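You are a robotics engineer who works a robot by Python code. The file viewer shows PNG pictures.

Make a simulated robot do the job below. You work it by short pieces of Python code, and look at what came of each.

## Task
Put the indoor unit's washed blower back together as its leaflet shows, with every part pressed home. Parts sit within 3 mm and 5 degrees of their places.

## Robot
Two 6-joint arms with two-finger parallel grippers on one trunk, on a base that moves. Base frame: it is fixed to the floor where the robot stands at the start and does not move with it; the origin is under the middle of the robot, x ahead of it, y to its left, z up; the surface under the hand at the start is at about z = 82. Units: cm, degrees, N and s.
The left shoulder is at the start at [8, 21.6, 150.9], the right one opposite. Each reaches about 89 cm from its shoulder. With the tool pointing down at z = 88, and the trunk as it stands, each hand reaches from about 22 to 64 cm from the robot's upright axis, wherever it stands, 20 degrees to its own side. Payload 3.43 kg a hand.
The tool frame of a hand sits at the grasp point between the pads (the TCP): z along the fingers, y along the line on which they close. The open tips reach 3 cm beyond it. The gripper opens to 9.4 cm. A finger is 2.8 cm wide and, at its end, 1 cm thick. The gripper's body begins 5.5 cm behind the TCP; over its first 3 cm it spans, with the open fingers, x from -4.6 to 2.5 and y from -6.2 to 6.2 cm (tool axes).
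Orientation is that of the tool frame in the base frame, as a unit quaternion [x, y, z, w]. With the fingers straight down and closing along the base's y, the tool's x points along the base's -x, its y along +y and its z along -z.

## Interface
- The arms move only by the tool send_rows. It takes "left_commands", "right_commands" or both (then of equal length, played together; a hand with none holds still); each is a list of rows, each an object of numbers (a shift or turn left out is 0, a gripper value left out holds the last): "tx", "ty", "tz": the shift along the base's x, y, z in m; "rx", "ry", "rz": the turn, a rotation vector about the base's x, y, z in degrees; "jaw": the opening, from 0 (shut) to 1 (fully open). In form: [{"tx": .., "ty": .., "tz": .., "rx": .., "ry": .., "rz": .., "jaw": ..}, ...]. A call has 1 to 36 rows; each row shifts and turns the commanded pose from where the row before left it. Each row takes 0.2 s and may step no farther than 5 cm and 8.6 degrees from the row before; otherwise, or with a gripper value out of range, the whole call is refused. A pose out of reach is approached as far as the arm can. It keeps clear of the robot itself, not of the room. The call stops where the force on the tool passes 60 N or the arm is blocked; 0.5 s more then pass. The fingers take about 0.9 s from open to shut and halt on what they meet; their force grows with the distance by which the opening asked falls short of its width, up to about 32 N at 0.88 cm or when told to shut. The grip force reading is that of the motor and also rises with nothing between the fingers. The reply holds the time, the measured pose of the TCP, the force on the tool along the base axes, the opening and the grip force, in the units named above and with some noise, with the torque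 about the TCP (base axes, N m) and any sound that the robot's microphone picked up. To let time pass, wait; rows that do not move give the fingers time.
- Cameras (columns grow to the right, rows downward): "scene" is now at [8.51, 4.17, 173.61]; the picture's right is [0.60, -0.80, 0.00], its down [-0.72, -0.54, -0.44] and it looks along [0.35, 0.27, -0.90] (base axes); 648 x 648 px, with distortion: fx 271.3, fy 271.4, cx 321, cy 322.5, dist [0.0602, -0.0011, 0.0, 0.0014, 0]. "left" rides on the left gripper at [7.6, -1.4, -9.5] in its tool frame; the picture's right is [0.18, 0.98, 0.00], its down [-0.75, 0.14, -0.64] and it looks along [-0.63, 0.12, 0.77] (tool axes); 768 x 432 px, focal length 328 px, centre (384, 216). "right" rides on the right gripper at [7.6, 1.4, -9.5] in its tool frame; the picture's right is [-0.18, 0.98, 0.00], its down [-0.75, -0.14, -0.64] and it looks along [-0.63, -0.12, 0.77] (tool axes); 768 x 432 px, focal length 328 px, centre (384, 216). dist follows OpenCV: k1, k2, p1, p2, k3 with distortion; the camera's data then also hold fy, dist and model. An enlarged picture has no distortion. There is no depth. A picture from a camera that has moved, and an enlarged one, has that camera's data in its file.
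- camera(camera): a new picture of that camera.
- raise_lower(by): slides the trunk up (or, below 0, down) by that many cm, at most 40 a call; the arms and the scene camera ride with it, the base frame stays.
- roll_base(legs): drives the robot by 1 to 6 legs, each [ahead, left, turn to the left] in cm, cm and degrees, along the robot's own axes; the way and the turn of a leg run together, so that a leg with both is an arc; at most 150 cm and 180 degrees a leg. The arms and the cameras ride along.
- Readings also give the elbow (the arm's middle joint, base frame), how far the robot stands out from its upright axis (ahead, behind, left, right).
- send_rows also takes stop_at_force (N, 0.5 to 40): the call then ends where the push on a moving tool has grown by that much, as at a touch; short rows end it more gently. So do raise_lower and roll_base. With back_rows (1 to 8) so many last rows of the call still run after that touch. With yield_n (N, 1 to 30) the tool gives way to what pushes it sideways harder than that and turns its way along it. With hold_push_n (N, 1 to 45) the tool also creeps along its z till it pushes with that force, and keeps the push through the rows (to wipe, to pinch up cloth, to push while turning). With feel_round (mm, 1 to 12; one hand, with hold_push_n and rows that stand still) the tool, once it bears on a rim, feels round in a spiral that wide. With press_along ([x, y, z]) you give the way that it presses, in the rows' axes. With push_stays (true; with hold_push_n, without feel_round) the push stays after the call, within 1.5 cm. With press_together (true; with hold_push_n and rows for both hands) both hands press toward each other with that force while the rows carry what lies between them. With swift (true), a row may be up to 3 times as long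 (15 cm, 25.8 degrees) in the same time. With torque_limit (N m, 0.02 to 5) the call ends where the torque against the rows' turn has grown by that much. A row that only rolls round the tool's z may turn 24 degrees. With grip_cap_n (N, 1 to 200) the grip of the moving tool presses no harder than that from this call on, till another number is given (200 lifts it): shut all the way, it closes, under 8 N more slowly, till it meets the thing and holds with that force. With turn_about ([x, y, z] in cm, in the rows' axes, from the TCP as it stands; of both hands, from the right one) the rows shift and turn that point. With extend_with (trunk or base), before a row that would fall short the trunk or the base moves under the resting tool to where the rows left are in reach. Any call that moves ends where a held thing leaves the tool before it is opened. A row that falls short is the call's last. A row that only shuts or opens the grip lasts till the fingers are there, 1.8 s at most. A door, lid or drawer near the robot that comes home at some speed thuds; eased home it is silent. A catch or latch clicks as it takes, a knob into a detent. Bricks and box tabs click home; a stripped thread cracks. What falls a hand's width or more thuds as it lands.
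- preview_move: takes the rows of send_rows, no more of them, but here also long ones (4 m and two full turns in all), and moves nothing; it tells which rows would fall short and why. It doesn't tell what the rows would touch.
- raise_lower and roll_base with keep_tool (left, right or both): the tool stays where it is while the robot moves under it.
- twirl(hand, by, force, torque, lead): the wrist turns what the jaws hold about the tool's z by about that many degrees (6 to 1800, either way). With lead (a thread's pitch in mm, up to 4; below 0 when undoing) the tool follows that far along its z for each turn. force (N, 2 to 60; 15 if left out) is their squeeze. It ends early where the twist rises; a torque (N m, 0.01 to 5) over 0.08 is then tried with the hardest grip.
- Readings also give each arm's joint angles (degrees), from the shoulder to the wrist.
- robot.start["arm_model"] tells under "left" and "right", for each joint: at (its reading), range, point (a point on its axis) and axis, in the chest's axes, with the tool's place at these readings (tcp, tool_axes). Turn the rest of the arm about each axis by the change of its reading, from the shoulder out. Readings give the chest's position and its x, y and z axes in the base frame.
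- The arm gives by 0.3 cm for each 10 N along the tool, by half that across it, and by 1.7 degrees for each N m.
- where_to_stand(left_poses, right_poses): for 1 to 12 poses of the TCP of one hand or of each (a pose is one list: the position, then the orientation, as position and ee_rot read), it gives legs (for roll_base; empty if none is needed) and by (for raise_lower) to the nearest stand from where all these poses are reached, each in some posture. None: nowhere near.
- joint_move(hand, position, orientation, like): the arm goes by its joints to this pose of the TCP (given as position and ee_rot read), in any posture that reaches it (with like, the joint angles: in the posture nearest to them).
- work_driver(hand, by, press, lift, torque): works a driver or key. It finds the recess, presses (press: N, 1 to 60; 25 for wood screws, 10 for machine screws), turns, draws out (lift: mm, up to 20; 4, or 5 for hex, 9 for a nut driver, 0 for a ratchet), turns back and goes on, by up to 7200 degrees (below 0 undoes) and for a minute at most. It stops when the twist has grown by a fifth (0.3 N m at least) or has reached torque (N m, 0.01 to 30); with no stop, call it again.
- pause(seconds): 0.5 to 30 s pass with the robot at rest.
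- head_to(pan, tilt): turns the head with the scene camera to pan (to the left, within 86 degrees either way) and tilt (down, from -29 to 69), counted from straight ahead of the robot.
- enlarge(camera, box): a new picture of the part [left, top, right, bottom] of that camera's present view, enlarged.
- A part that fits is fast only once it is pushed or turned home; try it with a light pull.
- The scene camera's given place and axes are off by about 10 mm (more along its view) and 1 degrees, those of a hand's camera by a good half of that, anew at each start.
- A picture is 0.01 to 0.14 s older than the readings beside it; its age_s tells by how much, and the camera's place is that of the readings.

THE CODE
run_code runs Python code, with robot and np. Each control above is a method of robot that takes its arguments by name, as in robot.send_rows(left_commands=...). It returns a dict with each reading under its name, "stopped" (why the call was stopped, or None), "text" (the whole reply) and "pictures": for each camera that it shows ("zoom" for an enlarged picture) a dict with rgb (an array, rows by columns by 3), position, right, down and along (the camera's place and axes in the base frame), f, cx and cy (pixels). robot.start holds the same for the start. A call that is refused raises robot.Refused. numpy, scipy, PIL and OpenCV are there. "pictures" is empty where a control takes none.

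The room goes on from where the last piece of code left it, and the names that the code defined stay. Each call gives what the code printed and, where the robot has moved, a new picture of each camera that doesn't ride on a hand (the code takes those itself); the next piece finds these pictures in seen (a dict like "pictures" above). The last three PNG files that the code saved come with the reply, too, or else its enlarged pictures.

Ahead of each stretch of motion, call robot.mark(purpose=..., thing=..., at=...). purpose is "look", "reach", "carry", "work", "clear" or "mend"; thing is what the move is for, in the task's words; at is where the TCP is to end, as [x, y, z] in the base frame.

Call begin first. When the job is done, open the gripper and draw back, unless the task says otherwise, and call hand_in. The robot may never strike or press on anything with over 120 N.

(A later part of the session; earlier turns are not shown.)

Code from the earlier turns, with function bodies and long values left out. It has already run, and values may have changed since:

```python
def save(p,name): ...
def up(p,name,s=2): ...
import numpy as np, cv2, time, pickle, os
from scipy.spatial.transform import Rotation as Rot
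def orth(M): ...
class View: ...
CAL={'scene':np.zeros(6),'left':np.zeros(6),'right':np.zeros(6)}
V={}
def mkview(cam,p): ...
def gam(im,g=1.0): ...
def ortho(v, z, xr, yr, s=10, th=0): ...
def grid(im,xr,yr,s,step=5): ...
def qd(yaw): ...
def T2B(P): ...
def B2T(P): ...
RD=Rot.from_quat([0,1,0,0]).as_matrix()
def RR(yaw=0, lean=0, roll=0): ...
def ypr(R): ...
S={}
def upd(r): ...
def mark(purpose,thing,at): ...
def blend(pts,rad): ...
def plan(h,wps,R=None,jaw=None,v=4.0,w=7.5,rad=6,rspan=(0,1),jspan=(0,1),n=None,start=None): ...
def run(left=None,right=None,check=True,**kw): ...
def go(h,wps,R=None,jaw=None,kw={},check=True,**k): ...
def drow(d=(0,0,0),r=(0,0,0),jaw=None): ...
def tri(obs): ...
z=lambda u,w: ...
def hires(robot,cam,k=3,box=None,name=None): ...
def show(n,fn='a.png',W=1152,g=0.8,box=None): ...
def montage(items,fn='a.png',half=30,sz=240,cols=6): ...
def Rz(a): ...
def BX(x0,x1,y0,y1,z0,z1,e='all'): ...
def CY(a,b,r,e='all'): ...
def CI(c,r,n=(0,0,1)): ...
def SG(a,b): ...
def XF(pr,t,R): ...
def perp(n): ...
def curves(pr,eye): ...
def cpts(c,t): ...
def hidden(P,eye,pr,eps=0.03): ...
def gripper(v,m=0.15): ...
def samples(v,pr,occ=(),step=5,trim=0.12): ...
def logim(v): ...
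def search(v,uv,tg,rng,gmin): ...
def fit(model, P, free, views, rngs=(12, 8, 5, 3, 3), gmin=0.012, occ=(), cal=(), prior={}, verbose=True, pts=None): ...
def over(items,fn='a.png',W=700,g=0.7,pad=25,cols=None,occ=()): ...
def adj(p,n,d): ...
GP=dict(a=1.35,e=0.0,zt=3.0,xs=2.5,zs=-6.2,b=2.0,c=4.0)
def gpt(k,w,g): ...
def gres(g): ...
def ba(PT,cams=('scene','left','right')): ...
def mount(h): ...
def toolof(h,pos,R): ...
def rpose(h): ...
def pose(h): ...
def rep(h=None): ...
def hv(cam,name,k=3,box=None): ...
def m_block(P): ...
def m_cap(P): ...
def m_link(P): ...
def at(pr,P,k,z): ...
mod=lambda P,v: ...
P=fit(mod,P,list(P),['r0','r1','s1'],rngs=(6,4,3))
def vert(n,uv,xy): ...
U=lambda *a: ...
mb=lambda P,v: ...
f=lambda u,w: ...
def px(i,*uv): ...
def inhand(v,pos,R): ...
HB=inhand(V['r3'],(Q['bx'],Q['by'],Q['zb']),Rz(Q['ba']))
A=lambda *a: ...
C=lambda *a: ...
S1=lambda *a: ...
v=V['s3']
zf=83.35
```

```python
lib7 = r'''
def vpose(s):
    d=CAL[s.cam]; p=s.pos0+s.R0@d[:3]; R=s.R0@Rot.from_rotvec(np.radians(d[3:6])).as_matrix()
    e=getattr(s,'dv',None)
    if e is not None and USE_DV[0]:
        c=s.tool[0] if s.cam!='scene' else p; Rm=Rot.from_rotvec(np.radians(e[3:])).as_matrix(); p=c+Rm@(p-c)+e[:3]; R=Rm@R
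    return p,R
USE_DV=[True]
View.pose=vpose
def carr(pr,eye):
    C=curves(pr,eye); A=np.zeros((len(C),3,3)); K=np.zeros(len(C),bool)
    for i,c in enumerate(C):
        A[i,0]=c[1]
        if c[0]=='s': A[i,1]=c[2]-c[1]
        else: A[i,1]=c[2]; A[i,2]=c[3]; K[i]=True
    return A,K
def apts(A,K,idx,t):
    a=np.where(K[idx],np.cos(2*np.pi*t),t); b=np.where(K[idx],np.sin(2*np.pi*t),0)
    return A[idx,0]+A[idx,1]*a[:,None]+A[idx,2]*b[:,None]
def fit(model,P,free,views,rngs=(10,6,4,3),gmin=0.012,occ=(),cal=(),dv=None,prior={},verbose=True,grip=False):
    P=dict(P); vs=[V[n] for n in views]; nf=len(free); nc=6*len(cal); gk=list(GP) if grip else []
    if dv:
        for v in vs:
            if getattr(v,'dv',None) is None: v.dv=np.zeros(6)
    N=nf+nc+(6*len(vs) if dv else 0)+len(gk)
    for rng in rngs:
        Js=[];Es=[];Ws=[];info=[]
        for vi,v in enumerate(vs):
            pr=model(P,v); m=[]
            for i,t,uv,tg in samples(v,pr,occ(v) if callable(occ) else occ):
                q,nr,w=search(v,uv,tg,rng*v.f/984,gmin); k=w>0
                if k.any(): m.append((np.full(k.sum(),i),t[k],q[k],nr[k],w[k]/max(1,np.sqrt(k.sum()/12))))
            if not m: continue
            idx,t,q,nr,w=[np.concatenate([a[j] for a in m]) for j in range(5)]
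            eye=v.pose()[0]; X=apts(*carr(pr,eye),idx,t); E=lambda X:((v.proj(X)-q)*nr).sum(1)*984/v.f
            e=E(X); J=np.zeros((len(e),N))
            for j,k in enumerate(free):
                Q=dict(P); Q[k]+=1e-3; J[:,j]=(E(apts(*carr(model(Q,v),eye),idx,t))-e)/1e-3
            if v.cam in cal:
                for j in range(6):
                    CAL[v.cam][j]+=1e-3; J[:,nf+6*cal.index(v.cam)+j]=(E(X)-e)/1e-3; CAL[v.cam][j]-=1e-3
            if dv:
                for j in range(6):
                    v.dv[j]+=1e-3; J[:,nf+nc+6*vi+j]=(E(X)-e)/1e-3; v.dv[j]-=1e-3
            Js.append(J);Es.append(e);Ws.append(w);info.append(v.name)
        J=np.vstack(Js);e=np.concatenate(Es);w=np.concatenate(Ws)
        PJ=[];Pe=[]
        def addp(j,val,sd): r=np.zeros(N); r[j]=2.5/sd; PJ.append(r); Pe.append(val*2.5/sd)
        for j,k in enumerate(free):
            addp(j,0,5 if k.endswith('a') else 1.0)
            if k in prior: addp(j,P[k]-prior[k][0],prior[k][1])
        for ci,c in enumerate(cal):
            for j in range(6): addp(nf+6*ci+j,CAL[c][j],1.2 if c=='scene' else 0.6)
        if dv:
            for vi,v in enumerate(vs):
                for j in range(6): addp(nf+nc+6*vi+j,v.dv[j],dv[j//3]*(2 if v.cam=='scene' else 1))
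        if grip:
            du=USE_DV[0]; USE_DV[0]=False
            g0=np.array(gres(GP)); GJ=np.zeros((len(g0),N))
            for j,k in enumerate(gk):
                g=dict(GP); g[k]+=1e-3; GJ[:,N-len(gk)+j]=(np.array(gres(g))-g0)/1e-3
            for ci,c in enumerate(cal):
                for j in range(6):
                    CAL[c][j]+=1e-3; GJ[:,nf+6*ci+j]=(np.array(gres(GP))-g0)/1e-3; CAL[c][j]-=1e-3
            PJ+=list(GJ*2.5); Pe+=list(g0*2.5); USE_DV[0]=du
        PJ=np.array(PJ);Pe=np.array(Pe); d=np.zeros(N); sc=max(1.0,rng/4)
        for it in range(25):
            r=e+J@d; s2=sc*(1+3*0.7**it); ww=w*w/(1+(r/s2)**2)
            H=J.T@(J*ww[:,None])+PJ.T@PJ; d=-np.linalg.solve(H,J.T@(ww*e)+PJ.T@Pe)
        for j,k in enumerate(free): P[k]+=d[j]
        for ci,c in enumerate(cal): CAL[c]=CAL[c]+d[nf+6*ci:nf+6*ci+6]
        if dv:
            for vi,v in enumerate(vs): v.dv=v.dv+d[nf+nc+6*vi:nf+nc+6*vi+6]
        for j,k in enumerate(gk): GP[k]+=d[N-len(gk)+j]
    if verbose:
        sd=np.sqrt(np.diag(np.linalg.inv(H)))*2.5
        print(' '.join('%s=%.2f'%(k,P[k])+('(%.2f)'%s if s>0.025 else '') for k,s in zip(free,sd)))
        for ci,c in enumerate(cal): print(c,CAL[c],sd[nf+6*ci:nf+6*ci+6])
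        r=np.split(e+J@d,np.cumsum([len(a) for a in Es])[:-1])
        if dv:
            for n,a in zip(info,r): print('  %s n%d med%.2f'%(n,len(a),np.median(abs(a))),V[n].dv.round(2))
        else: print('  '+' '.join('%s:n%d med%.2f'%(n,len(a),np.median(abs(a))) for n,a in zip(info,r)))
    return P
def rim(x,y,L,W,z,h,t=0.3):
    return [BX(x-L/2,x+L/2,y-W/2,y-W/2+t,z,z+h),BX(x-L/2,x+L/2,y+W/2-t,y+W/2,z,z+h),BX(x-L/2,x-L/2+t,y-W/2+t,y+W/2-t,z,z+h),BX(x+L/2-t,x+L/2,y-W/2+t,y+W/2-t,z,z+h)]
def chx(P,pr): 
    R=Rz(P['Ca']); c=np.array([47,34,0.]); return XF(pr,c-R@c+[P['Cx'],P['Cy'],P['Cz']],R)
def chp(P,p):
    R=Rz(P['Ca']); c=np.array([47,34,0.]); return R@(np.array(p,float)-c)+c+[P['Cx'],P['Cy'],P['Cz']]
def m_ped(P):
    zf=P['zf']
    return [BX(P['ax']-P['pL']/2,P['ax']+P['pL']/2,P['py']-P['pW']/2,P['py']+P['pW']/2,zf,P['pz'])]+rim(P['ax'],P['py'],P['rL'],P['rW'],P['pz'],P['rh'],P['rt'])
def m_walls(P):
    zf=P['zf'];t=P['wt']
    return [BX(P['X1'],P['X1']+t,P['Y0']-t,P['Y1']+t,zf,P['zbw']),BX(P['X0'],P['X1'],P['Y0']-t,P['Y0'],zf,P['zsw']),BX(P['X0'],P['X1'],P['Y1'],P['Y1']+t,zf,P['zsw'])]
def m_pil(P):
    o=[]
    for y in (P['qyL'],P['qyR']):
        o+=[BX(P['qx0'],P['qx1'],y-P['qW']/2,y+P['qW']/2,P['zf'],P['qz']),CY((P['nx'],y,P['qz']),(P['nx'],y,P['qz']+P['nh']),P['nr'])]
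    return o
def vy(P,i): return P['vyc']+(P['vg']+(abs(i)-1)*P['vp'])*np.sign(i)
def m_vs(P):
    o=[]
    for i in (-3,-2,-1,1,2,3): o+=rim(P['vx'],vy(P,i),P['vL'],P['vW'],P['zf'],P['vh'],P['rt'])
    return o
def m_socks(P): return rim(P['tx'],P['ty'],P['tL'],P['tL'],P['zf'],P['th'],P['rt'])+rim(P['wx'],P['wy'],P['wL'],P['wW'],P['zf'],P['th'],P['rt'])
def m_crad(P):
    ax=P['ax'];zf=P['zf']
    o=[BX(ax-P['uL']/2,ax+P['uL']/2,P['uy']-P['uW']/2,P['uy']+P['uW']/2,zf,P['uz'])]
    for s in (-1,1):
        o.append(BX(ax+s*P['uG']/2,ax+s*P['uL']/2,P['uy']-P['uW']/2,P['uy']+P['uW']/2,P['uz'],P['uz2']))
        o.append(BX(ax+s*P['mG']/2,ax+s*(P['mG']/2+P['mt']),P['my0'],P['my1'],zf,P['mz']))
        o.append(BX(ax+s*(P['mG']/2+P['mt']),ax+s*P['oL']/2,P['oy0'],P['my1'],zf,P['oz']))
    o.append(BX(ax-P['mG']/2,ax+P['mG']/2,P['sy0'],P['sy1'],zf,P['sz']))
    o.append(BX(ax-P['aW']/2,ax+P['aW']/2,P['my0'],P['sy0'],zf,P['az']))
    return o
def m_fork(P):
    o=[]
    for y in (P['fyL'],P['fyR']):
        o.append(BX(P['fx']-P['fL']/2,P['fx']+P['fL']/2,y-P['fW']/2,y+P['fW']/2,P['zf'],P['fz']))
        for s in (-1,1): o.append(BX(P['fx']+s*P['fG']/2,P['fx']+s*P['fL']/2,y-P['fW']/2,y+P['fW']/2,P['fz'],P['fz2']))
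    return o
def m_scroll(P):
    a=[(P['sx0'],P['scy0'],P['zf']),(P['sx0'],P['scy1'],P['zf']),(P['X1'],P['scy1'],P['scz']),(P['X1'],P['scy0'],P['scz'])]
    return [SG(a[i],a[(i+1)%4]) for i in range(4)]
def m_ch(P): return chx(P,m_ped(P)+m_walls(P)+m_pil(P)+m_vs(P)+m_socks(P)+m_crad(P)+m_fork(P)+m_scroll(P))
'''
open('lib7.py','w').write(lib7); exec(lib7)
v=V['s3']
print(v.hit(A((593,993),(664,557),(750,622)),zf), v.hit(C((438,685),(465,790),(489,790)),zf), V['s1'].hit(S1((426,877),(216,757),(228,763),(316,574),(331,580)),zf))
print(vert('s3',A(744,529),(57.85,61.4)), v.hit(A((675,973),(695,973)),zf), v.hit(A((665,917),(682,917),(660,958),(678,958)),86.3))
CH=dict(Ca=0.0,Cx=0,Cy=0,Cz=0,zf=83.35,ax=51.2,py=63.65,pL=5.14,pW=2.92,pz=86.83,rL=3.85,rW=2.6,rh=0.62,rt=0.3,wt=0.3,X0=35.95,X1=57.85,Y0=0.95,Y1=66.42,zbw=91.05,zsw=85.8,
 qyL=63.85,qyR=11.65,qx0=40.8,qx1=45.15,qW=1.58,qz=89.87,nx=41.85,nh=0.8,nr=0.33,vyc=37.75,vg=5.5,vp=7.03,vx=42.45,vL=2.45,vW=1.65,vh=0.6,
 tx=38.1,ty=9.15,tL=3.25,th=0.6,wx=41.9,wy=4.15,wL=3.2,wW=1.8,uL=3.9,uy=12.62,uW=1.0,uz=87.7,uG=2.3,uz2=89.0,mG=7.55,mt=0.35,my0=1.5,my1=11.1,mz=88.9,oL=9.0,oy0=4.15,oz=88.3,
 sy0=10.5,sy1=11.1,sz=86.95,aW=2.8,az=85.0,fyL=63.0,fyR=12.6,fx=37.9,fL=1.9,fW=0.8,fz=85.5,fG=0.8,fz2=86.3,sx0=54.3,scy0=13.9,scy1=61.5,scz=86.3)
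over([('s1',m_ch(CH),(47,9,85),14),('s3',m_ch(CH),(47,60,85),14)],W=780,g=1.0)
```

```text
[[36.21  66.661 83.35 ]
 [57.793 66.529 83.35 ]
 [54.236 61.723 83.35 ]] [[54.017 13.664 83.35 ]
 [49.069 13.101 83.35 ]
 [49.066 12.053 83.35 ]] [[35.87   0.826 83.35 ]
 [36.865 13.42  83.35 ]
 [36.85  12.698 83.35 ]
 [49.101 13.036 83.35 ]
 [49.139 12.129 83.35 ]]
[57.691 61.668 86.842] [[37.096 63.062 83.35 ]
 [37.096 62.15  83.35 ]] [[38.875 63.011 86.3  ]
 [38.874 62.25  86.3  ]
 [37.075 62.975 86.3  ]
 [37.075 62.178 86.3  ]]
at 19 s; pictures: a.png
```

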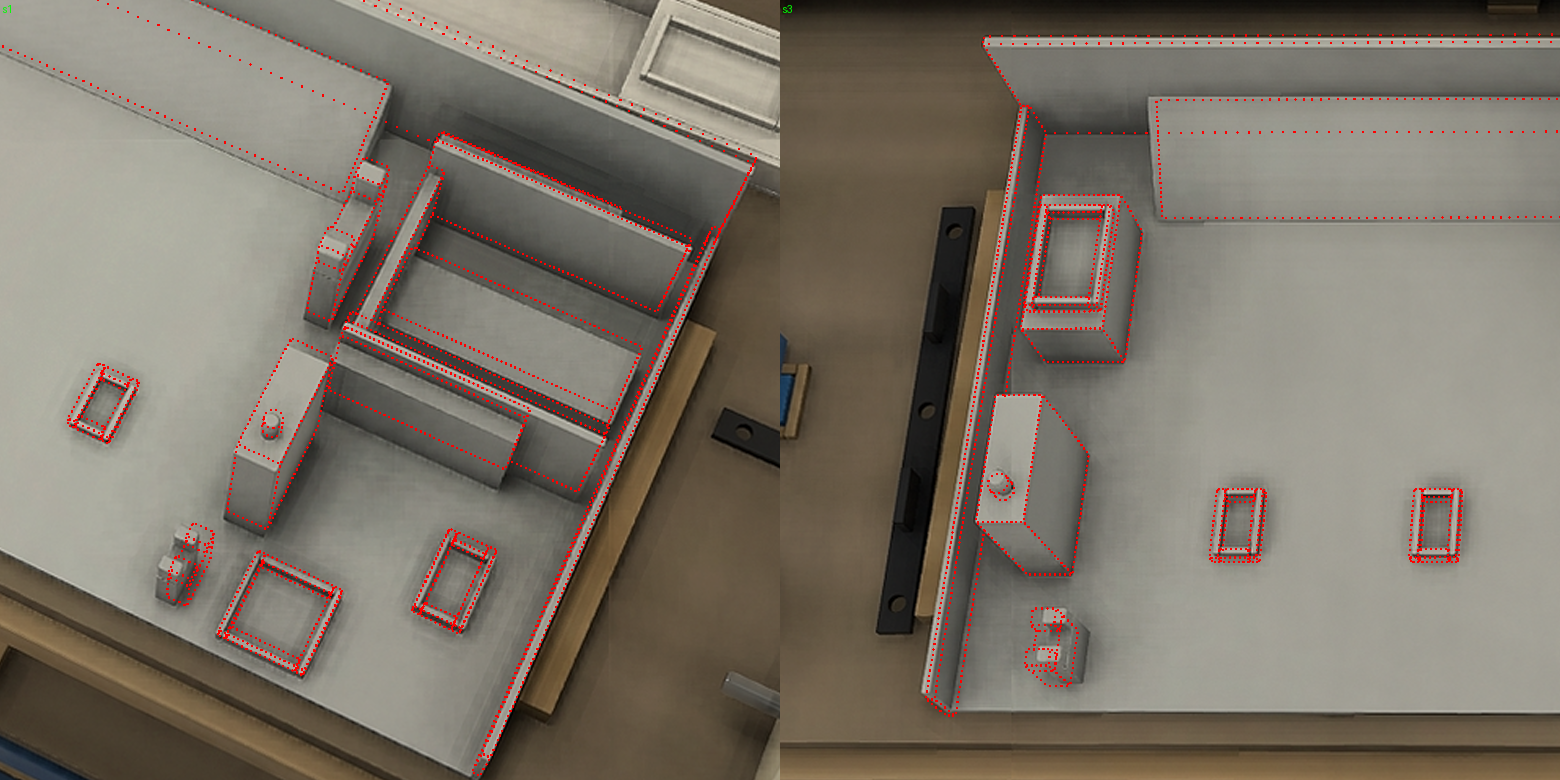

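```python
CH.update(fyL=62.6,fyR=13.05,Ca=-0.3,scy1=61.7,scy0=13.7,sx0=54.1,scz=86.85,X1=57.75)
PP={**P,**CH}
print(V['s3'].hit(A((596,630),(575,767),(553,914)),83.35))
PP.update(jx=46.55,jy=68.9,ja=90.0)
c=V['s3'].hit(A(575,767),83.35); PP.update(jx=c[0],jy=c[1])
def m_all(P,v): return m_ch(P)+at(m_link(P),P,'k',P['zb'])+at(m_link(P),P,'j',P['zb'])+at(m_cap(P),P,'c',P['zb'])
def held(v,H,pr): return XF(XF(pr,*H),*v.tool)
occ=lambda v: held(v,HB,[BX(-1.7,1.7,-1.1,1.1,-0.1,2.6,'none')]) if v.name in('r3','r4','r5','r6') else []
views=['s1','s3','l0','l1','l2','l3','r0','r1','r2','r4','r5','r6']
t=time.time()
PP=fit(m_all,PP,['Ca','Cx','Cy','jx','jy','ja'],views,rngs=(10,8),occ=occ,cal=['scene','left','right'],dv=(0.05,0.05),grip=True); print(time.time()-t)
fr=[k for k in PP if k not in('Cx','Cy','Cz','bL','bW','bH','bH0','bG','bx','by','ba')]
PP=fit(m_all,PP,fr,views,rngs=(8,5,3),occ=occ,cal=['scene','left','right'],dv=(0.05,0.05),grip=True); print(time.time()-t)
over([('r6',m_all(PP,0),(50,63.6,87),7),('l3',m_all(PP,0),(50,65,86),8)],W=780,g=1.0)
```

```text
[[53.83  69.355 83.35 ]
 [46.785 69.234 83.35 ]
 [39.769 69.089 83.35 ]]
Ca=-0.32 Cx=-0.08 Cy=-0.01 jx=46.88(0.03) jy=69.19 ja=90.76(0.07)
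scene [-0.532  0.488  0.571 -0.034 -0.654  0.207] [0.137 0.218 0.085 0.143 0.097 0.078]
left [ 0.042  0.383 -0.01  -0.201 -0.046 -0.098] [0.011 0.02  0.021 0.042 0.035 0.031]
right [ 0.351 -0.438 -0.877  0.199  0.308 -0.323] [0.014 0.023 0.022 0.046 0.034 0.027]
  s1 n2226 med0.46 [-0.01 -0.01 -0.    0.02 -0.01 -0.  ]
  s3 n3553 med0.64 [ 0.01  0.    0.   -0.01  0.02  0.  ]
  l0 n2778 med1.48 [-0.02  0.06 -0.05 -0.04  0.02  0.07]
  l1 n2187 med1.21 [-0.09  0.04 -0.04  0.01  0.   -0.09]
  l2 n1371 med1.22 [-0.01  0.09 -0.12  0.05 -0.03 -0.02]
  l3 n859 med1.47 [ 0.05 -0.05 -0.06  0.01 -0.01  0.02]
  r0 n1381 med0.54 [ 0.07 -0.01 -0.02 -0.02 -0.04 -0.04]
  r1 n431 med0.85 [-0.07 -0.06  0.18  0.01  0.01 -0.02]
  r2 n178 med0.85 [-0.11 -0.04  0.08 -0.   -0.    0.  ]
  r4 n2087 med1.90 [-0.   -0.16 -0.01 -0.03  0.02  0.02]
  r5 n870 med1.09 [ 0.01 -0.1   0.   -0.05  0.01 -0.02]
  r6 n1640 med1.83 [ 0.01  0.03 -0.01  0.07  0.04  0.06]
30.26042366027832
zb=83.01(0.08) cL=4.50 cW=2.18 cH=3.24 cT=0.26 cx=41.28(0.04) cy=-18.03(0.04) ca=-34.81(0.33) kL=15.98 kW=1.17 kT=0.39 kP=7.00 kR=0.30 kt=0.38 kl=1.96 kh=1.56 kx=51.99(0.04) ky=-9.98(0.03) ka=-0.46(0.09) Ca=-0.41(0.03) zf=83.43(0.08) ax=51.23(0.04) py=63.59 pL=5.18 pW=2.88 pz=86.95(0.08) rL=3.76 rW=2.69 rh=0.72 rt=0.22 wt=0.31 X0=36.23(0.05) X1=57.83(0.04) Y0=0.99(0.03) Y1=66.44(0.03) zbw=91.09(0.08) zsw=85.97(0.08) qyL=63.76(0.03) qyR=11.70(0.03) qx0=40.82(0.06) qx1=45.20(0.04) qW=1.60 qz=89.97(0.08) nx=42.01(0.04) nh=1.02 nr=0.29 vyc=37.73 vg=5.50 vp=7.00 vx=42.71(0.04) vL=2.32 vW=1.55 vh=0.43 tx=38.41(0.06) ty=9.22(0.03) tL=3.36(0.03) th=0.06(0.08) wx=42.21(0.05) wy=4.19(0.03) wL=2.99(0.05) wW=1.96(0.04) uL=3.98 uy=12.71(0.03) uW=0.96 uz=87.60(0.08) uG=2.57 uz2=89.28(0.08) mG=7.75 mt=0.31 my0=1.49(0.03) my1=11.18(0.03) mz=88.97(0.08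) oL=8.83(0.03) oy0=4.20(0.06) oz=88.34(0.09) sy0=10.60(0.03) sy1=11.10(0.03) sz=86.98(0.08) aW=2.96 az=84.96(0.09) fyL=62.43(0.08) fyR=13.01(0.05) fx=38.00(0.08) fL=1.73(0.08) fW=0.73(0.05) fz=86.63(0.27) fG=0.77(0.10) fz2=86.66(0.28) sx0=54.26(0.04) scy0=13.72(0.03) scy1=61.73(0.03) scz=86.89(0.08) jx=47.03(0.05) jy=69.14(0.03) ja=90.87(0.07)
scene [-0.504  0.268  0.761 -0.099 -0.643  0.278] [0.153 0.236 0.138 0.153 0.104 0.08 ]
left [ 0.029  0.336  0.023 -0.464 -0.007 -0.151] [0.011 0.037 0.086 0.049 0.04  0.032]
right [ 0.374 -0.5   -0.833 -0.152  0.23  -0.248] [0.015 0.037 0.089 0.055 0.038 0.031]
  s1 n2267 med0.16 [ 0.01 -0.    0.01  0.01 -0.   -0.01]
  s3 n3490 med0.21 [-0.    0.01 -0.01 -0.01  0.01  0.01]
  l0 n2733 med0.36 [ 0.01  0.02 -0.06  0.04 -0.01 -0.  ]
  l1 n2143 med0.31 [-0.    0.04 -0.03 -0.   -0.01 -0.02]
  l2 n1344 med0.47 [-0.06  0.04 -0.06  0.03  0.01 -0.01]
  l3 n795 med0.41 [-0.02 -0.02  0.08 -0.04 -0.01  0.01]
  r0 n1366 med0.30 [ 0.01  0.05 -0.06  0.04 -0.01 -0.02]
  r1 n431 med0.41 [ 0.    0.01 -0.01 -0.01 -0.   -0.  ]
  r2 n156 med0.43 [ 0.02 -0.04  0.   -0.   -0.01 -0.  ]
  r4 n2066 med0.41 [-0.09 -0.06  0.06 -0.08  0.02 -0.  ]
  r5 n848 med0.39 [ 0.01 -0.05  0.04 -0.03  0.01 -0.04]
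  r6 n1337 med0.97 [ 0.13  0.02  0.02  0.07 -0.02  0.06]
109.26334524154663
at 19 s; pictures: a.png
```

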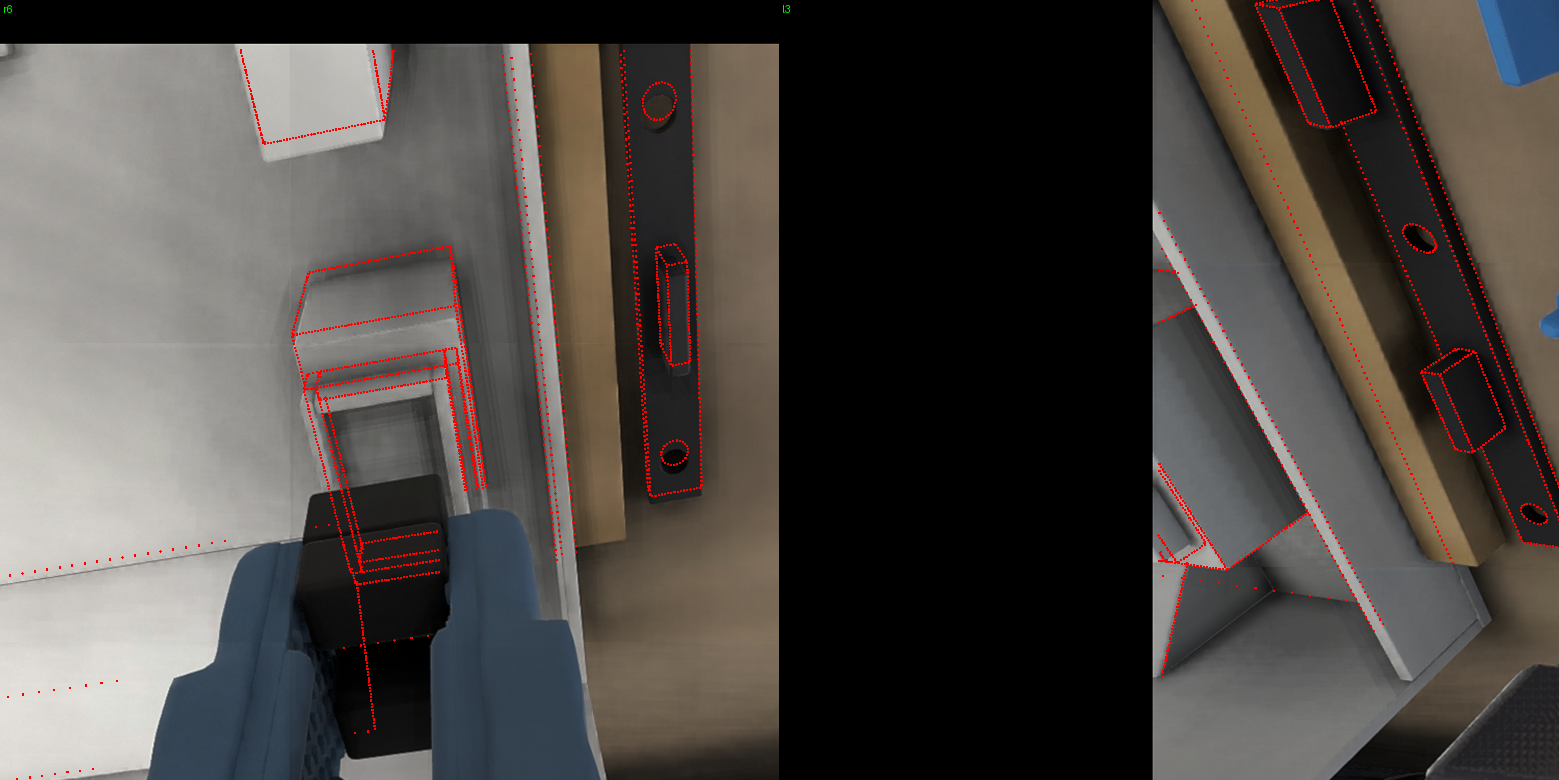

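```python
lib8 = r'''
def coarse(n,pr,occ=(),rng=0.6,step=0.03,axes=((1,0,0),(0,1,0)),verbose=True):
    # best shift of the prims (world) along two axes, by edge strength
    v=V[n]; sm=samples(v,pr,occ); A,K=carr(pr,v.pose()[0])
    idx=np.concatenate([np.full(len(s[1]),s[0]) for s in sm]); t=np.concatenate([s[1] for s in sm]); tg=np.concatenate([s[3] for s in sm])
    w=np.concatenate([np.full(len(s[1]),1/max(1,np.sqrt(len(s[1])/12))) for s in sm])
    X=apts(A,K,idx,t); nr=np.stack([-tg[:,1],tg[:,0]],1); L=cv2.GaussianBlur(logim(v),(0,0),1.0)
    g=np.arange(-rng,rng+1e-6,step); sc=np.zeros((len(g),len(g))); a0,a1=np.array(axes,float)
    for i,x in enumerate(g):
        uv=v.proj(X[None]+x*a0+g[:,None,None]*a1)-0.5
        s=[cv2.remap(L,(uv[...,0]+k*nr[:,0]).astype(np.float32),(uv[...,1]+k*nr[:,1]).astype(np.float32),cv2.INTER_LINEAR,borderMode=cv2.BORDER_REPLICATE) for k in(-1.2,1.2)]
        sc[i]=(np.minimum(np.linalg.norm(s[0]-s[1],axis=2)/1.732,0.12)**0.7*w).sum(1)
    i,j=np.unravel_index(sc.argmax(),sc.shape); d=g[i]*a0+g[j]*a1
    if verbose: print('coarse',n,d.round(2),'peak/median %.2f'%(sc.max()/np.median(sc)))
    return d
'''
open('lib8.py','w').write(lib8); exec(lib8)
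for n in views:
    v=V[n]
    if n=='r6': v.dv=np.zeros(6)
    d=coarse(n,m_all(PP,v),occ(v)); 
    if n=='r6': v.dv[:3]-=d
PP=fit(m_all,PP,fr,views,rngs=(6,4,3),occ=occ,cal=['scene','left','right'],dv=(0.07,0.07),grip=True)
over([('r6',m_all(PP,0),(50,63.6,87),4.5),('l1',m_all(PP,0),(51,64,86),4.5)],W=780,g=1.0,occ=occ(V['r6']))
```

```text
coarse s1 [-0.03  0.03  0.  ] peak/median 1.58
coarse s3 [-0.06  0.    0.  ] peak/median 1.56
coarse l0 [0. 0. 0.] peak/median 2.03
coarse l1 [0. 0. 0.] peak/median 2.75
coarse l2 [-0.03  0.    0.  ] peak/median 1.82
coarse l3 [0. 0. 0.] peak/median 2.00
coarse r0 [0. 0. 0.] peak/median 2.13
coarse r1 [0.   0.03 0.  ] peak/median 2.04
coarse r2 [0. 0. 0.] peak/median 2.40
coarse r4 [0. 0. 0.] peak/median 2.44
coarse r5 [0. 0. 0.] peak/median 2.47
coarse r6 [ 0.06 -0.03  0.  ] peak/median 1.91
zb=83.02(0.09) cL=4.49 cW=2.18 cH=3.23 cT=0.26 cx=41.28(0.05) cy=-18.03(0.05) ca=-34.76(0.33) kL=15.98 kW=1.17 kT=0.39 kP=7.01 kR=0.30 kt=0.38 kl=1.96 kh=1.56 kx=51.99(0.05) ky=-9.98(0.04) ka=-0.50(0.09) Ca=-0.43(0.04) zf=83.44(0.09) ax=51.25(0.05) py=63.57(0.03) pL=5.18 pW=2.89 pz=86.98(0.09) rL=3.75 rW=2.82 rh=0.77 rt=0.23 wt=0.31 X0=36.26(0.06) X1=57.86(0.05) Y0=0.98(0.04) Y1=66.43(0.03) zbw=91.00(0.09) zsw=85.98(0.09) qyL=63.73(0.03) qyR=11.70(0.04) qx0=40.85(0.06) qx1=45.23(0.05) qW=1.59 qz=89.98(0.09) nx=42.04(0.05) nh=1.03 nr=0.29 vyc=37.71(0.03) vg=5.50 vp=7.01 vx=42.75(0.05) vL=2.34 vW=1.56 vh=0.39 tx=38.43(0.06) ty=9.23(0.04) tL=3.37(0.03) th=-0.00(0.07) wx=42.22(0.06) wy=4.19(0.04) wL=2.96(0.04) wW=1.98(0.03) uL=3.98 uy=12.70(0.03) uW=0.97 uz=87.61(0.09) uG=2.57 uz2=89.30(0.09) mG=7.75 mt=0.30 my0=1.48(0.04) my1=11.18(0.04) mz=88.98(0.09) oL=8.82(0.03) oy0=4.19(0.06) oz=88.35(0.10) sy0=10.59(0.04) sy1=11.09(0.03) sz=86.98(0.09) aW=2.97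 az=84.98(0.09) fyL=62.41(0.08) fyR=12.99(0.06) fx=38.02(0.09) fL=1.73(0.08) fW=0.74(0.05) fz=86.66(0.27) fG=0.76(0.10) fz2=86.68(0.29) sx0=54.28(0.05) scy0=13.70(0.04) scy1=61.71(0.03) scz=86.89(0.09) jx=47.08(0.06) jy=69.13(0.03) ja=90.92(0.07)
scene [-0.468  0.214  0.777 -0.118 -0.648  0.305] [0.175 0.246 0.166 0.168 0.128 0.107]
left [ 0.016  0.335  0.019 -0.483  0.013 -0.157] [0.012 0.038 0.095 0.055 0.048 0.038]
right [ 0.397 -0.511 -0.841 -0.192  0.164 -0.237] [0.016 0.037 0.1   0.056 0.045 0.037]
  s1 n2308 med0.16 [ 0.01  0.01  0.    0.01  0.   -0.01]
  s3 n3557 med0.20 [-0.01 -0.   -0.01  0.    0.    0.01]
  l0 n2753 med0.33 [ 0.04 -0.   -0.06  0.06 -0.02 -0.04]
  l1 n2120 med0.32 [ 0.04  0.02 -0.03  0.01 -0.01 -0.02]
  l2 n1368 med0.49 [-0.04  0.03 -0.04  0.03  0.02 -0.  ]
  l3 n817 med0.44 [-0.01 -0.01  0.11 -0.04 -0.01  0.02]
  r0 n1422 med0.30 [ 0.01  0.05 -0.08  0.04 -0.03 -0.02]
  r1 n437 med0.40 [-0.    0.02 -0.01 -0.02  0.   -0.  ]
  r2 n159 med0.46 [ 0.02 -0.04  0.01 -0.   -0.01 -0.  ]
  r4 n2066 med0.34 [-0.07 -0.06  0.07 -0.05  0.01  0.02]
  r5 n857 med0.34 [ 0.04 -0.05  0.04 -0.01  0.01 -0.04]
  r6 n1733 med0.57 [-0.02  0.05 -0.   -0.03 -0.01  0.04]
at 19 s; pictures: a.png
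```

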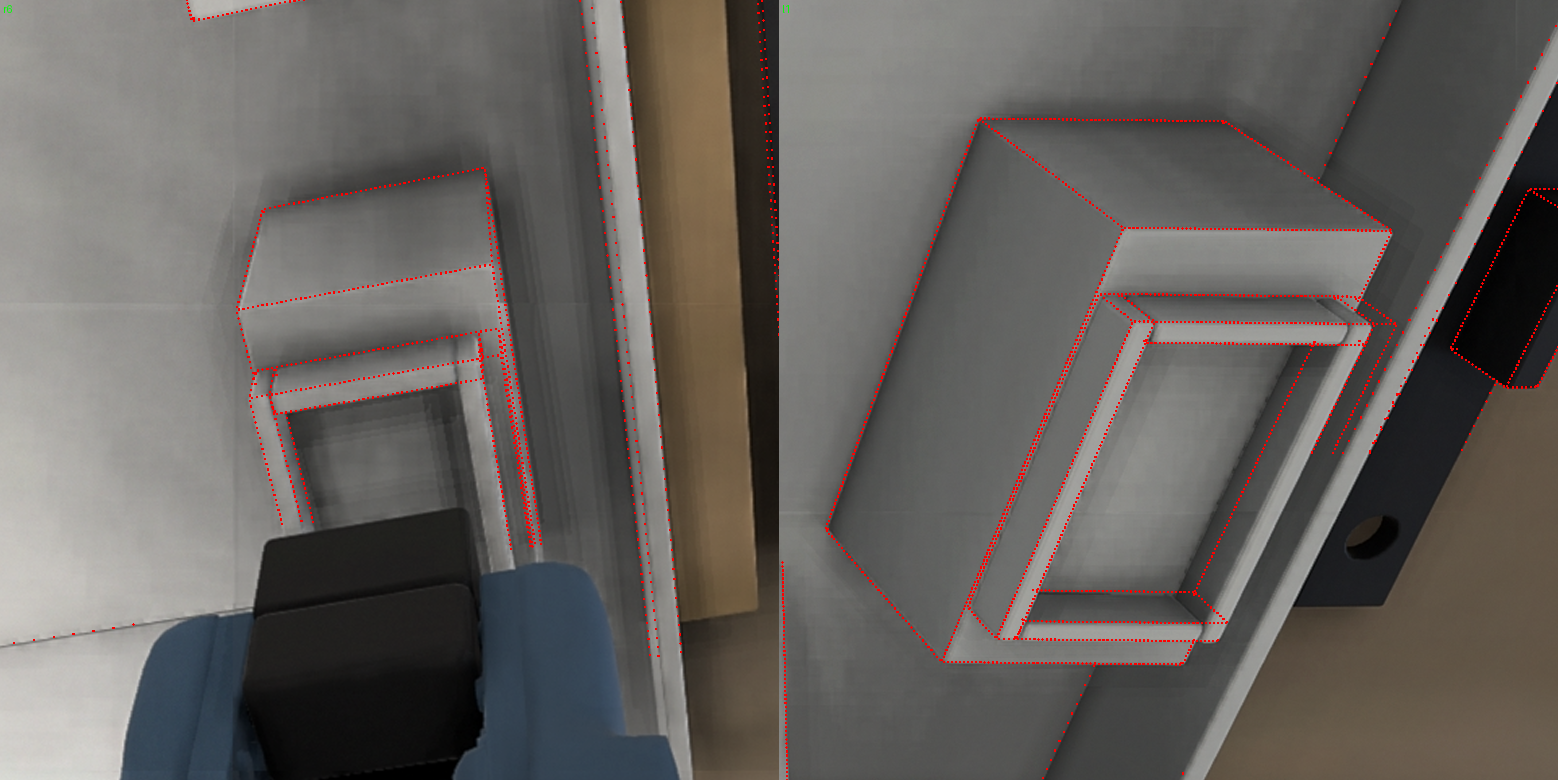

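```python
def m_ped(P):
    zf=P['zf']
    return [BX(P['ax']-P['pL']/2,P['ax']+P['pL']/2,P['py']-P['pW']/2,P['py']+P['pW']/2,zf,P['pz'])]+rim(P['ax'],P['ry'],P['rL'],P['rW'],P['pz'],P['rh'],P['rt'])
PP.update(ry=63.46,rW=2.58,rt=0.24)
mp=lambda P,v: chx(P,m_ped(P))
PP=fit(mp,PP,['ry','rW','rL','rt','rh','py','pW'],['r6','l1','l0','l2','s3','r4','l3'],rngs=(4,3,2),occ=occ)
PP.update(th=0.5,vh=0.5,fz=85.5,fz2=86.4)
def m_hand(mfun):
    def f(P,v):
        R=Rot.from_euler('ZYX',[P['ha'],P['hpa'],P['hra']],degrees=True).as_matrix()
        return XF(XF(XF(mfun(P),(0,0,0),R),(P['hx'],P['hy'],P['hz']),np.eye(3)),v.tool[0],v.tool[1]@RD)
    return f
def nodv(n):
    V[n].dv=None
for n in ['r2','r3','r6']: nodv(n)
Q=dict(PP); Q.update(bx=45.02,by=-23.12,ba=62)
Q=fit(mb,Q,['bx','by','ba','bL','bW','bH','bH0','bG'],['r3'],rngs=(6,4,3),prior={k:(P[k],0.02) for k in ['bL','bW','bH','bH0','bG']})
HB=inhand(V['r3'],(Q['bx'],Q['by'],Q['zb']),Rz(Q['ba'])); print(RD@HB[0])
Q.update(zip(['hx','hy','hz'],RD@HB[0])); Q.update(zip(['ha','hpa','hra'],Rot.from_matrix(RD@HB[1]).as_euler('ZYX',degrees=True))); print([round(Q[k],2) for k in ['ha','hpa','hra']])
Q=fit(m_hand(m_block),Q,['hx','hy','ha'],['r6'],rngs=(4,3))
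Q2=fit(mp,PP,['Cx','Cy'],['r6'],rngs=(5,3),occ=occ); print(chp(Q2,(PP['ax'],PP['ry'],PP['pz'])),chp(PP,(PP['ax'],PP['ry'],PP['pz'])))
over([('r6',mp(Q2,0)+m_hand(m_block)(Q,V['r6']))],W=700,g=0.8)
```

```text
ry=63.44 rW=2.56 rL=3.74 rt=0.22 rh=0.78 py=63.58 pW=2.89
  r6:n380 med0.63 l1:n874 med0.45 l0:n436 med0.46 l2:n476 med0.42 s3:n241 med0.13 r4:n79 med0.28 l3:n89 med0.85
bx=45.02 by=-23.12 ba=62.19(0.61) bL=3.20 bW=1.97 bH=2.47 bH0=1.41 bG=0.93
  r3:n219 med0.34
[ 0.058  0.013 -4.061]
[np.float64(0.49), np.float64(0.02), np.float64(0.36)]
hx=0.07 hy=0.01 ha=0.36(0.59)
  r6:n214 med0.25
Cx=-0.06 Cy=-0.06
  r6:n383 med0.60
[51.411 63.344 86.98 ] [51.396 63.39  86.98 ]
at 19 s; pictures: a.png
```

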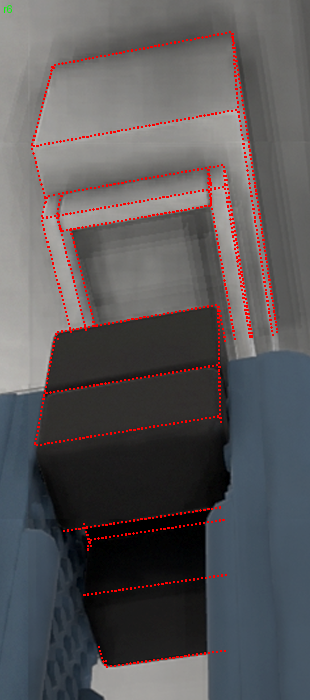

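```python
def hpose(Q): return np.array([Q['hx'],Q['hy'],Q['hz']]), Rot.from_euler('ZYX',[Q['ha'],Q['hpa'],Q['hra']],degrees=True).as_matrix()
def tooltarget(Q,pos,yaw):
    t,R=hpose(Q); Rt=Rz(yaw)@R.T; return np.array(pos)-Rt@t, Rt@RD
def partpose(Q,v):
    t,R=hpose(Q); M=v.tool[1]@RD; return v.tool[0]+M@t, Rot.from_matrix(M@R).as_euler('ZYX',degrees=True)
pt,Rt=tooltarget(Q,(51.40,63.36,86.98),PP['Ca']); print(pt,ypr(Rt))
r=go('right',pt+[0,0,1.2],Rt,v=1.5)
hv('right','r7',3,[200,0,600,290])
occ=lambda v: m_hand(lambda P:[BX(-1.65,1.65,-1.03,1.03,-0.03,2.5,'none')])(Q,v) if v.name in('r3','r4','r5','r6','r7','r8') else []
Q=fit(m_hand(m_block),Q,['hx','hy'],['r7'],rngs=(4,3))
Q2=fit(mp,PP,['Cx','Cy'],['r7'],rngs=(8,5,3),occ=occ); print('pocket',chp(Q2,(PP['ax'],PP['ry'],PP['pz'])),'part',partpose(Q,V['r7']))
over([('r7',mp(Q2,0)+m_hand(m_block)(Q,V['r7']))],W=700,g=0.8,pad=60)
```

```text
[51.332 63.376 91.041] [-0.799  0.024 -0.359]
right p [51.45 63.35 92.43] ypr [-0.62 -0.14 -0.33] F [-0.7  0.4  0.6] M [ 0.01 -0.01  0.01] w 1.94 gf 32.1
t 19.8 stopped None []
r7 tool [51.32 63.38 92.34] [-0.54 -0.15 -0.37] tries 1
hx=0.07 hy=0.01
  r7:n222 med0.32
Cx=-0.11 Cy=-0.07
  r7:n331 med0.89
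pocket [51.359 63.332 86.98 ] part (array([51.378, 63.363, 88.277]), array([-0.172,  0.178, -0.013]))
at 20 s; pictures: scene, a.png
```

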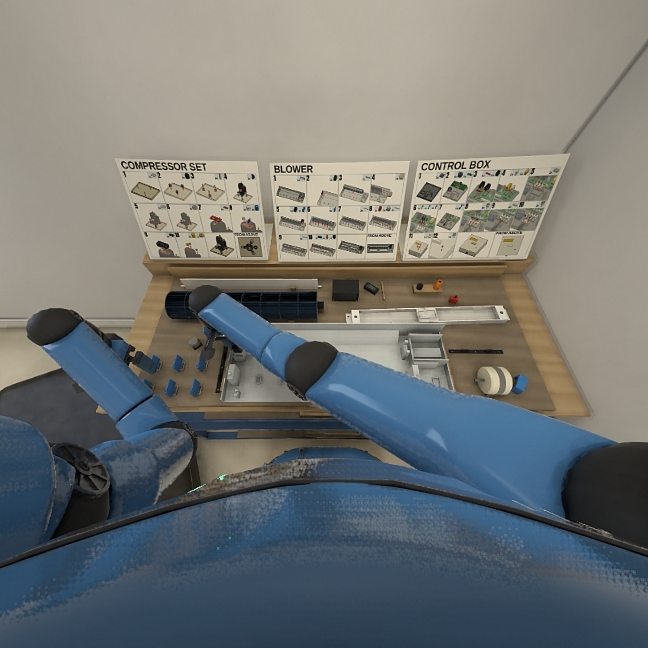

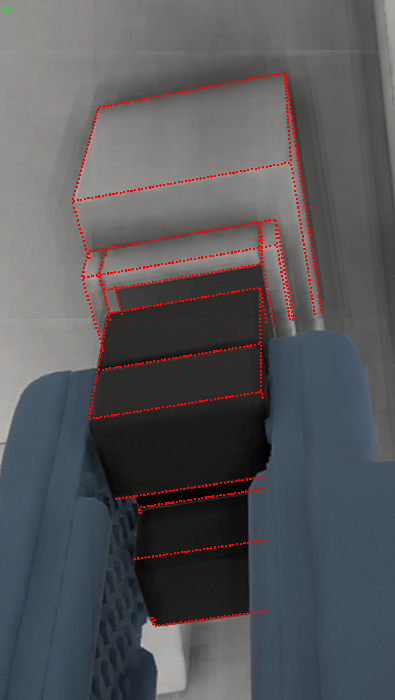

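```python
r=run(right=[drow((0,0,-0.3))]*5,stop_at_force=6)
time.sleep(0.5); print(pose('right')[0])
```

```text
right p [51.42 63.4  91.11] ypr [-0.62  0.09 -0.24] F [1.2 0.3 3.2] M [ 0.02 -0.04  0.  ] w 1.94 gf 32.8
t 21.1 stopped None []
[51.472 63.45  90.984]
at 21 s; pictures: scene
```

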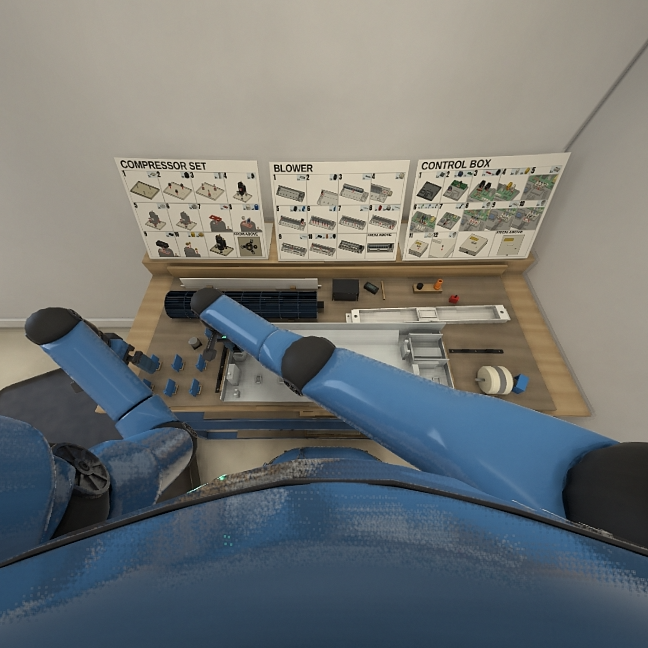

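```python
mark('work','bearing block',(51.4,63.4,90.9))
r=run(right=[drow()]*5,hold_push_n=20,check=False)
print(r['text'][-600:])
time.sleep(0.5); print(pose('right')[0])
```

```text
right p [51.43 63.42 91.09] ypr [-0.62  0.09 -0.24] F [-3.  -6.9 20.7] M [-0.12  0.09  0.02] w 1.94 gf 32.3
t 22.4 stopped None []
.001]
right_force: [-1.7, -7.3, 20.7]
right_mean force: [-1.33, -4.35, 17.55]
right_moment: [-0.14, 0.07, 0.02]
right_width: 1.94
right_gripper_force: 32.3
right_joint angles: [-52.1, 53.1, 0.0, 24.3, -0.1, -77.8, 52.6]
right_elbow: [25.34, 45.61, 121.99]
right joints allow a turn about the tool's z of: [120.0, -220.0]
trunk travel left (down, up): [-74.0, 10.0]
robot x, y, heading: [-0.85, 37.23, 10.6]
stands out: [50.9, 36.0, 57.9, 36.6]
chest position: [-1.27, 37.1, 140.81]
chest axes: [[0.9831, 0.1833, 0.0017], [-0.1833, 0.9831, 0.0015], [-0.0014, -0.0017, 1.0]]
head pan, tilt: [0.0, 59.9]
[51.486 63.461 90.965]
at 22 s; pictures: scene
```

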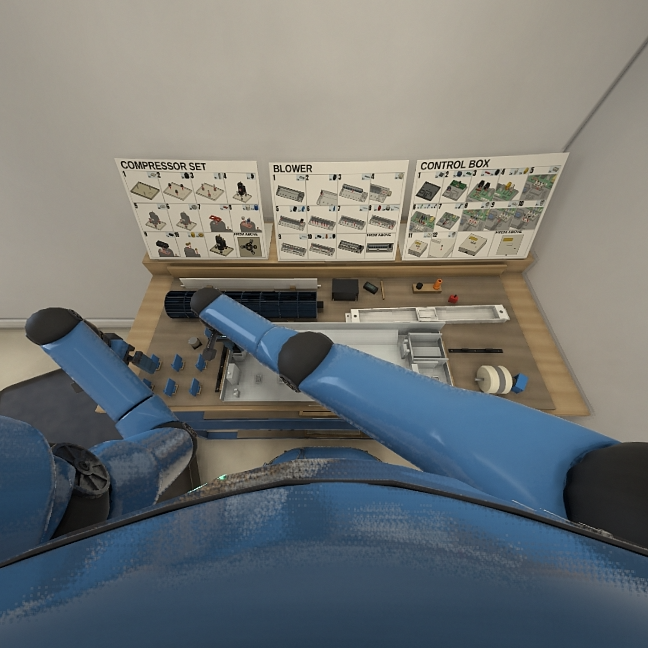

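```python
hv('right','r8',3,[200,0,600,290])
Q=fit(m_hand(m_block),Q,['hx','hy'],['r8'],rngs=(4,3))
Q2=fit(mp,PP,['Cx','Cy'],['r8'],rngs=(8,5,3),occ=occ); print('pocket',chp(Q2,(PP['ax'],PP['ry'],PP['pz'])),'part',partpose(Q,V['r8']))
r=run(right=[drow((0,0,0.3))]*3+[drow()]*2,check=False); print(S['right_mean force'],pose('right')[0])
```

```text
r8 tool [51.49 63.46 90.96] [-0.59 -0.08 -0.23] tries 1
hx=0.07 hy=0.01
  r8:n219 med0.50
Cx=-0.04 Cy=0.01
  r8:n301 med0.77
pocket [51.436 63.407 86.98 ] part (array([51.551, 63.452, 86.903]), array([-0.222,  0.107,  0.133]))
right p [51.42 63.37 91.18] ypr [-0.62  0.09 -0.24] F [-0.2  0.4  0.9] M [ 0.01 -0.   -0.01] w 1.94 gf 31.9
t 23.6 stopped None []
[-0.04, 0.12, 0.57] [51.354 63.395 90.997]
at 24 s; pictures: scene, 300_zoom.png, 301_zoom.png, 302_zoom.png
```

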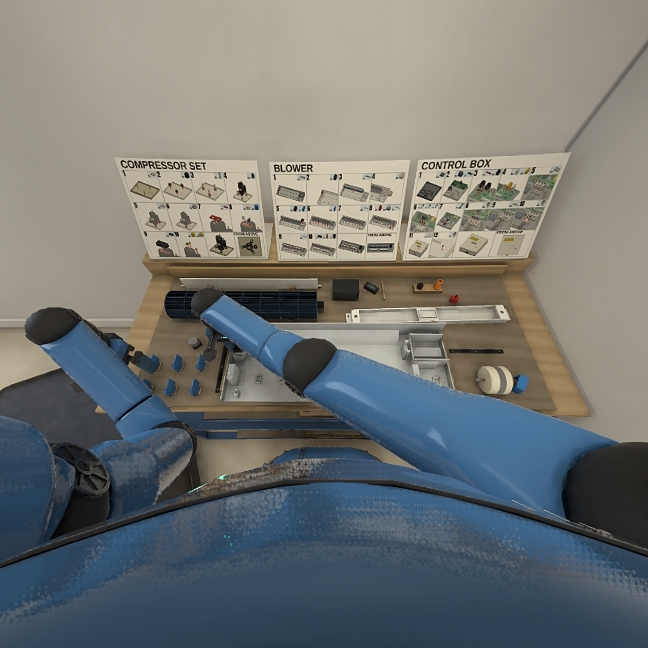

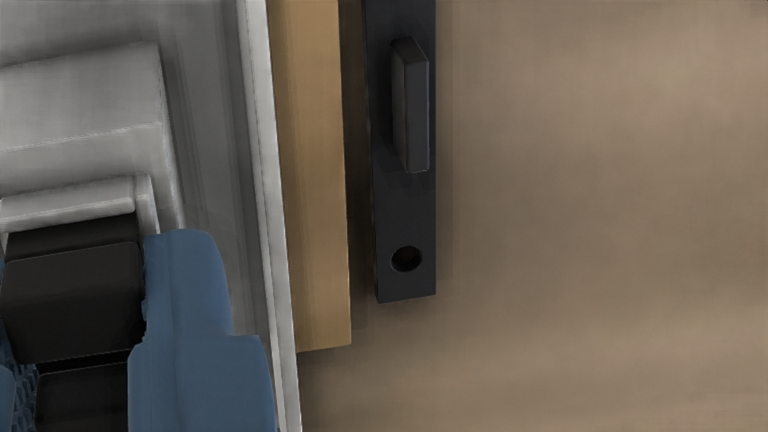

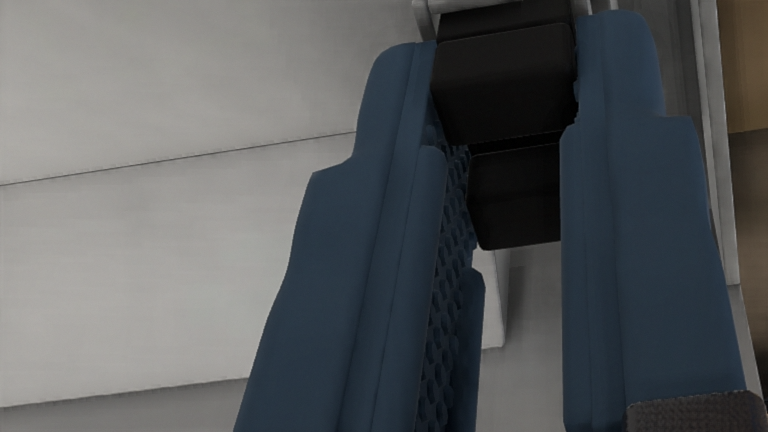

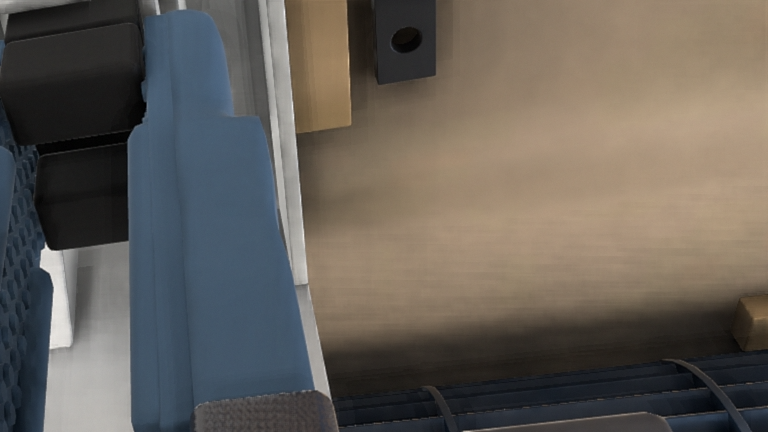

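```python
r=run(right=[drow((0,0,0.25))]+[drow()]*2,check=False); print(S['right_mean force'],pose('right')[0])
```

```text
right p [51.34 63.39 91.34] ypr [-0.62 -0.04 -0.46] F [-0.3 -0.   0. ] M [0.   0.02 0.02] w 1.94 gf 31.8
t 24.2 stopped None []
[0.0, -0.43, -0.32] [51.34  63.38  91.208]
at 24 s; pictures: scene
```

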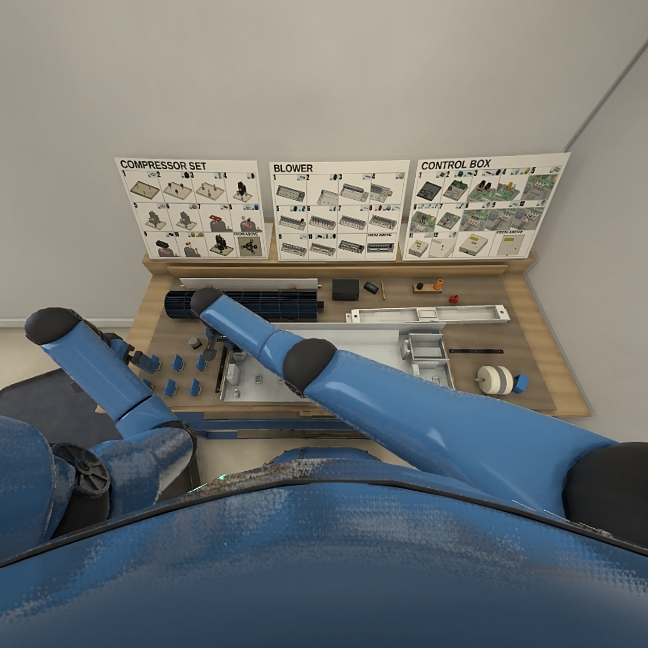

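```python
r=run(right=[drow((0,0,-0.25))]+[drow()]*9,hold_push_n=36,check=False); print(S['right_mean force'],pose('right')[0])
print([k for k in r if k not in robot.start])
```

```text
right p [51.47 63.56 91.09] ypr [-0.5  -0.05 -0.57] F [ -5.3 -11.8  36.4] M [-0.29  0.24  0.03] w 1.94 gf 32.4
t 26.4 stopped None []
[-3.53, -10.96, 33.51] [51.422 63.506 90.992]
['left_mean force', 'right_mean force', "right joints allow a turn about the tool's z of"]
at 26 s; pictures: scene
```

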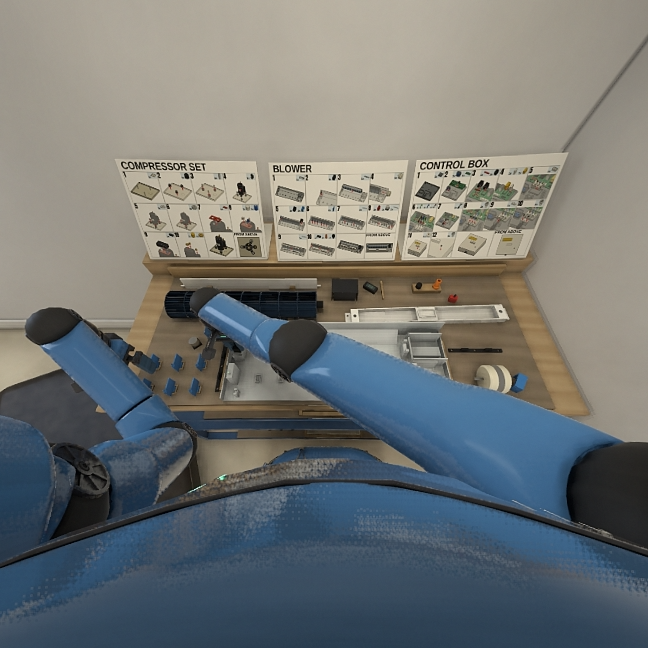

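```python
r=run(right=[drow((0,0,0.6))]*3+[drow()]*2,check=False); print(S['right_mean force'],pose('right')[0])
```

```text
right p [51.45 63.45 91.31] ypr [-0.5  -0.02 -0.23] F [ 0.8  1.1 -0.4] M [ 0.09 -0.04 -0.03] w 1.94 gf 31.7
t 27.6 stopped None []
[0.24, 0.32, -0.3] [51.353 63.419 91.268]
at 28 s; pictures: scene
```

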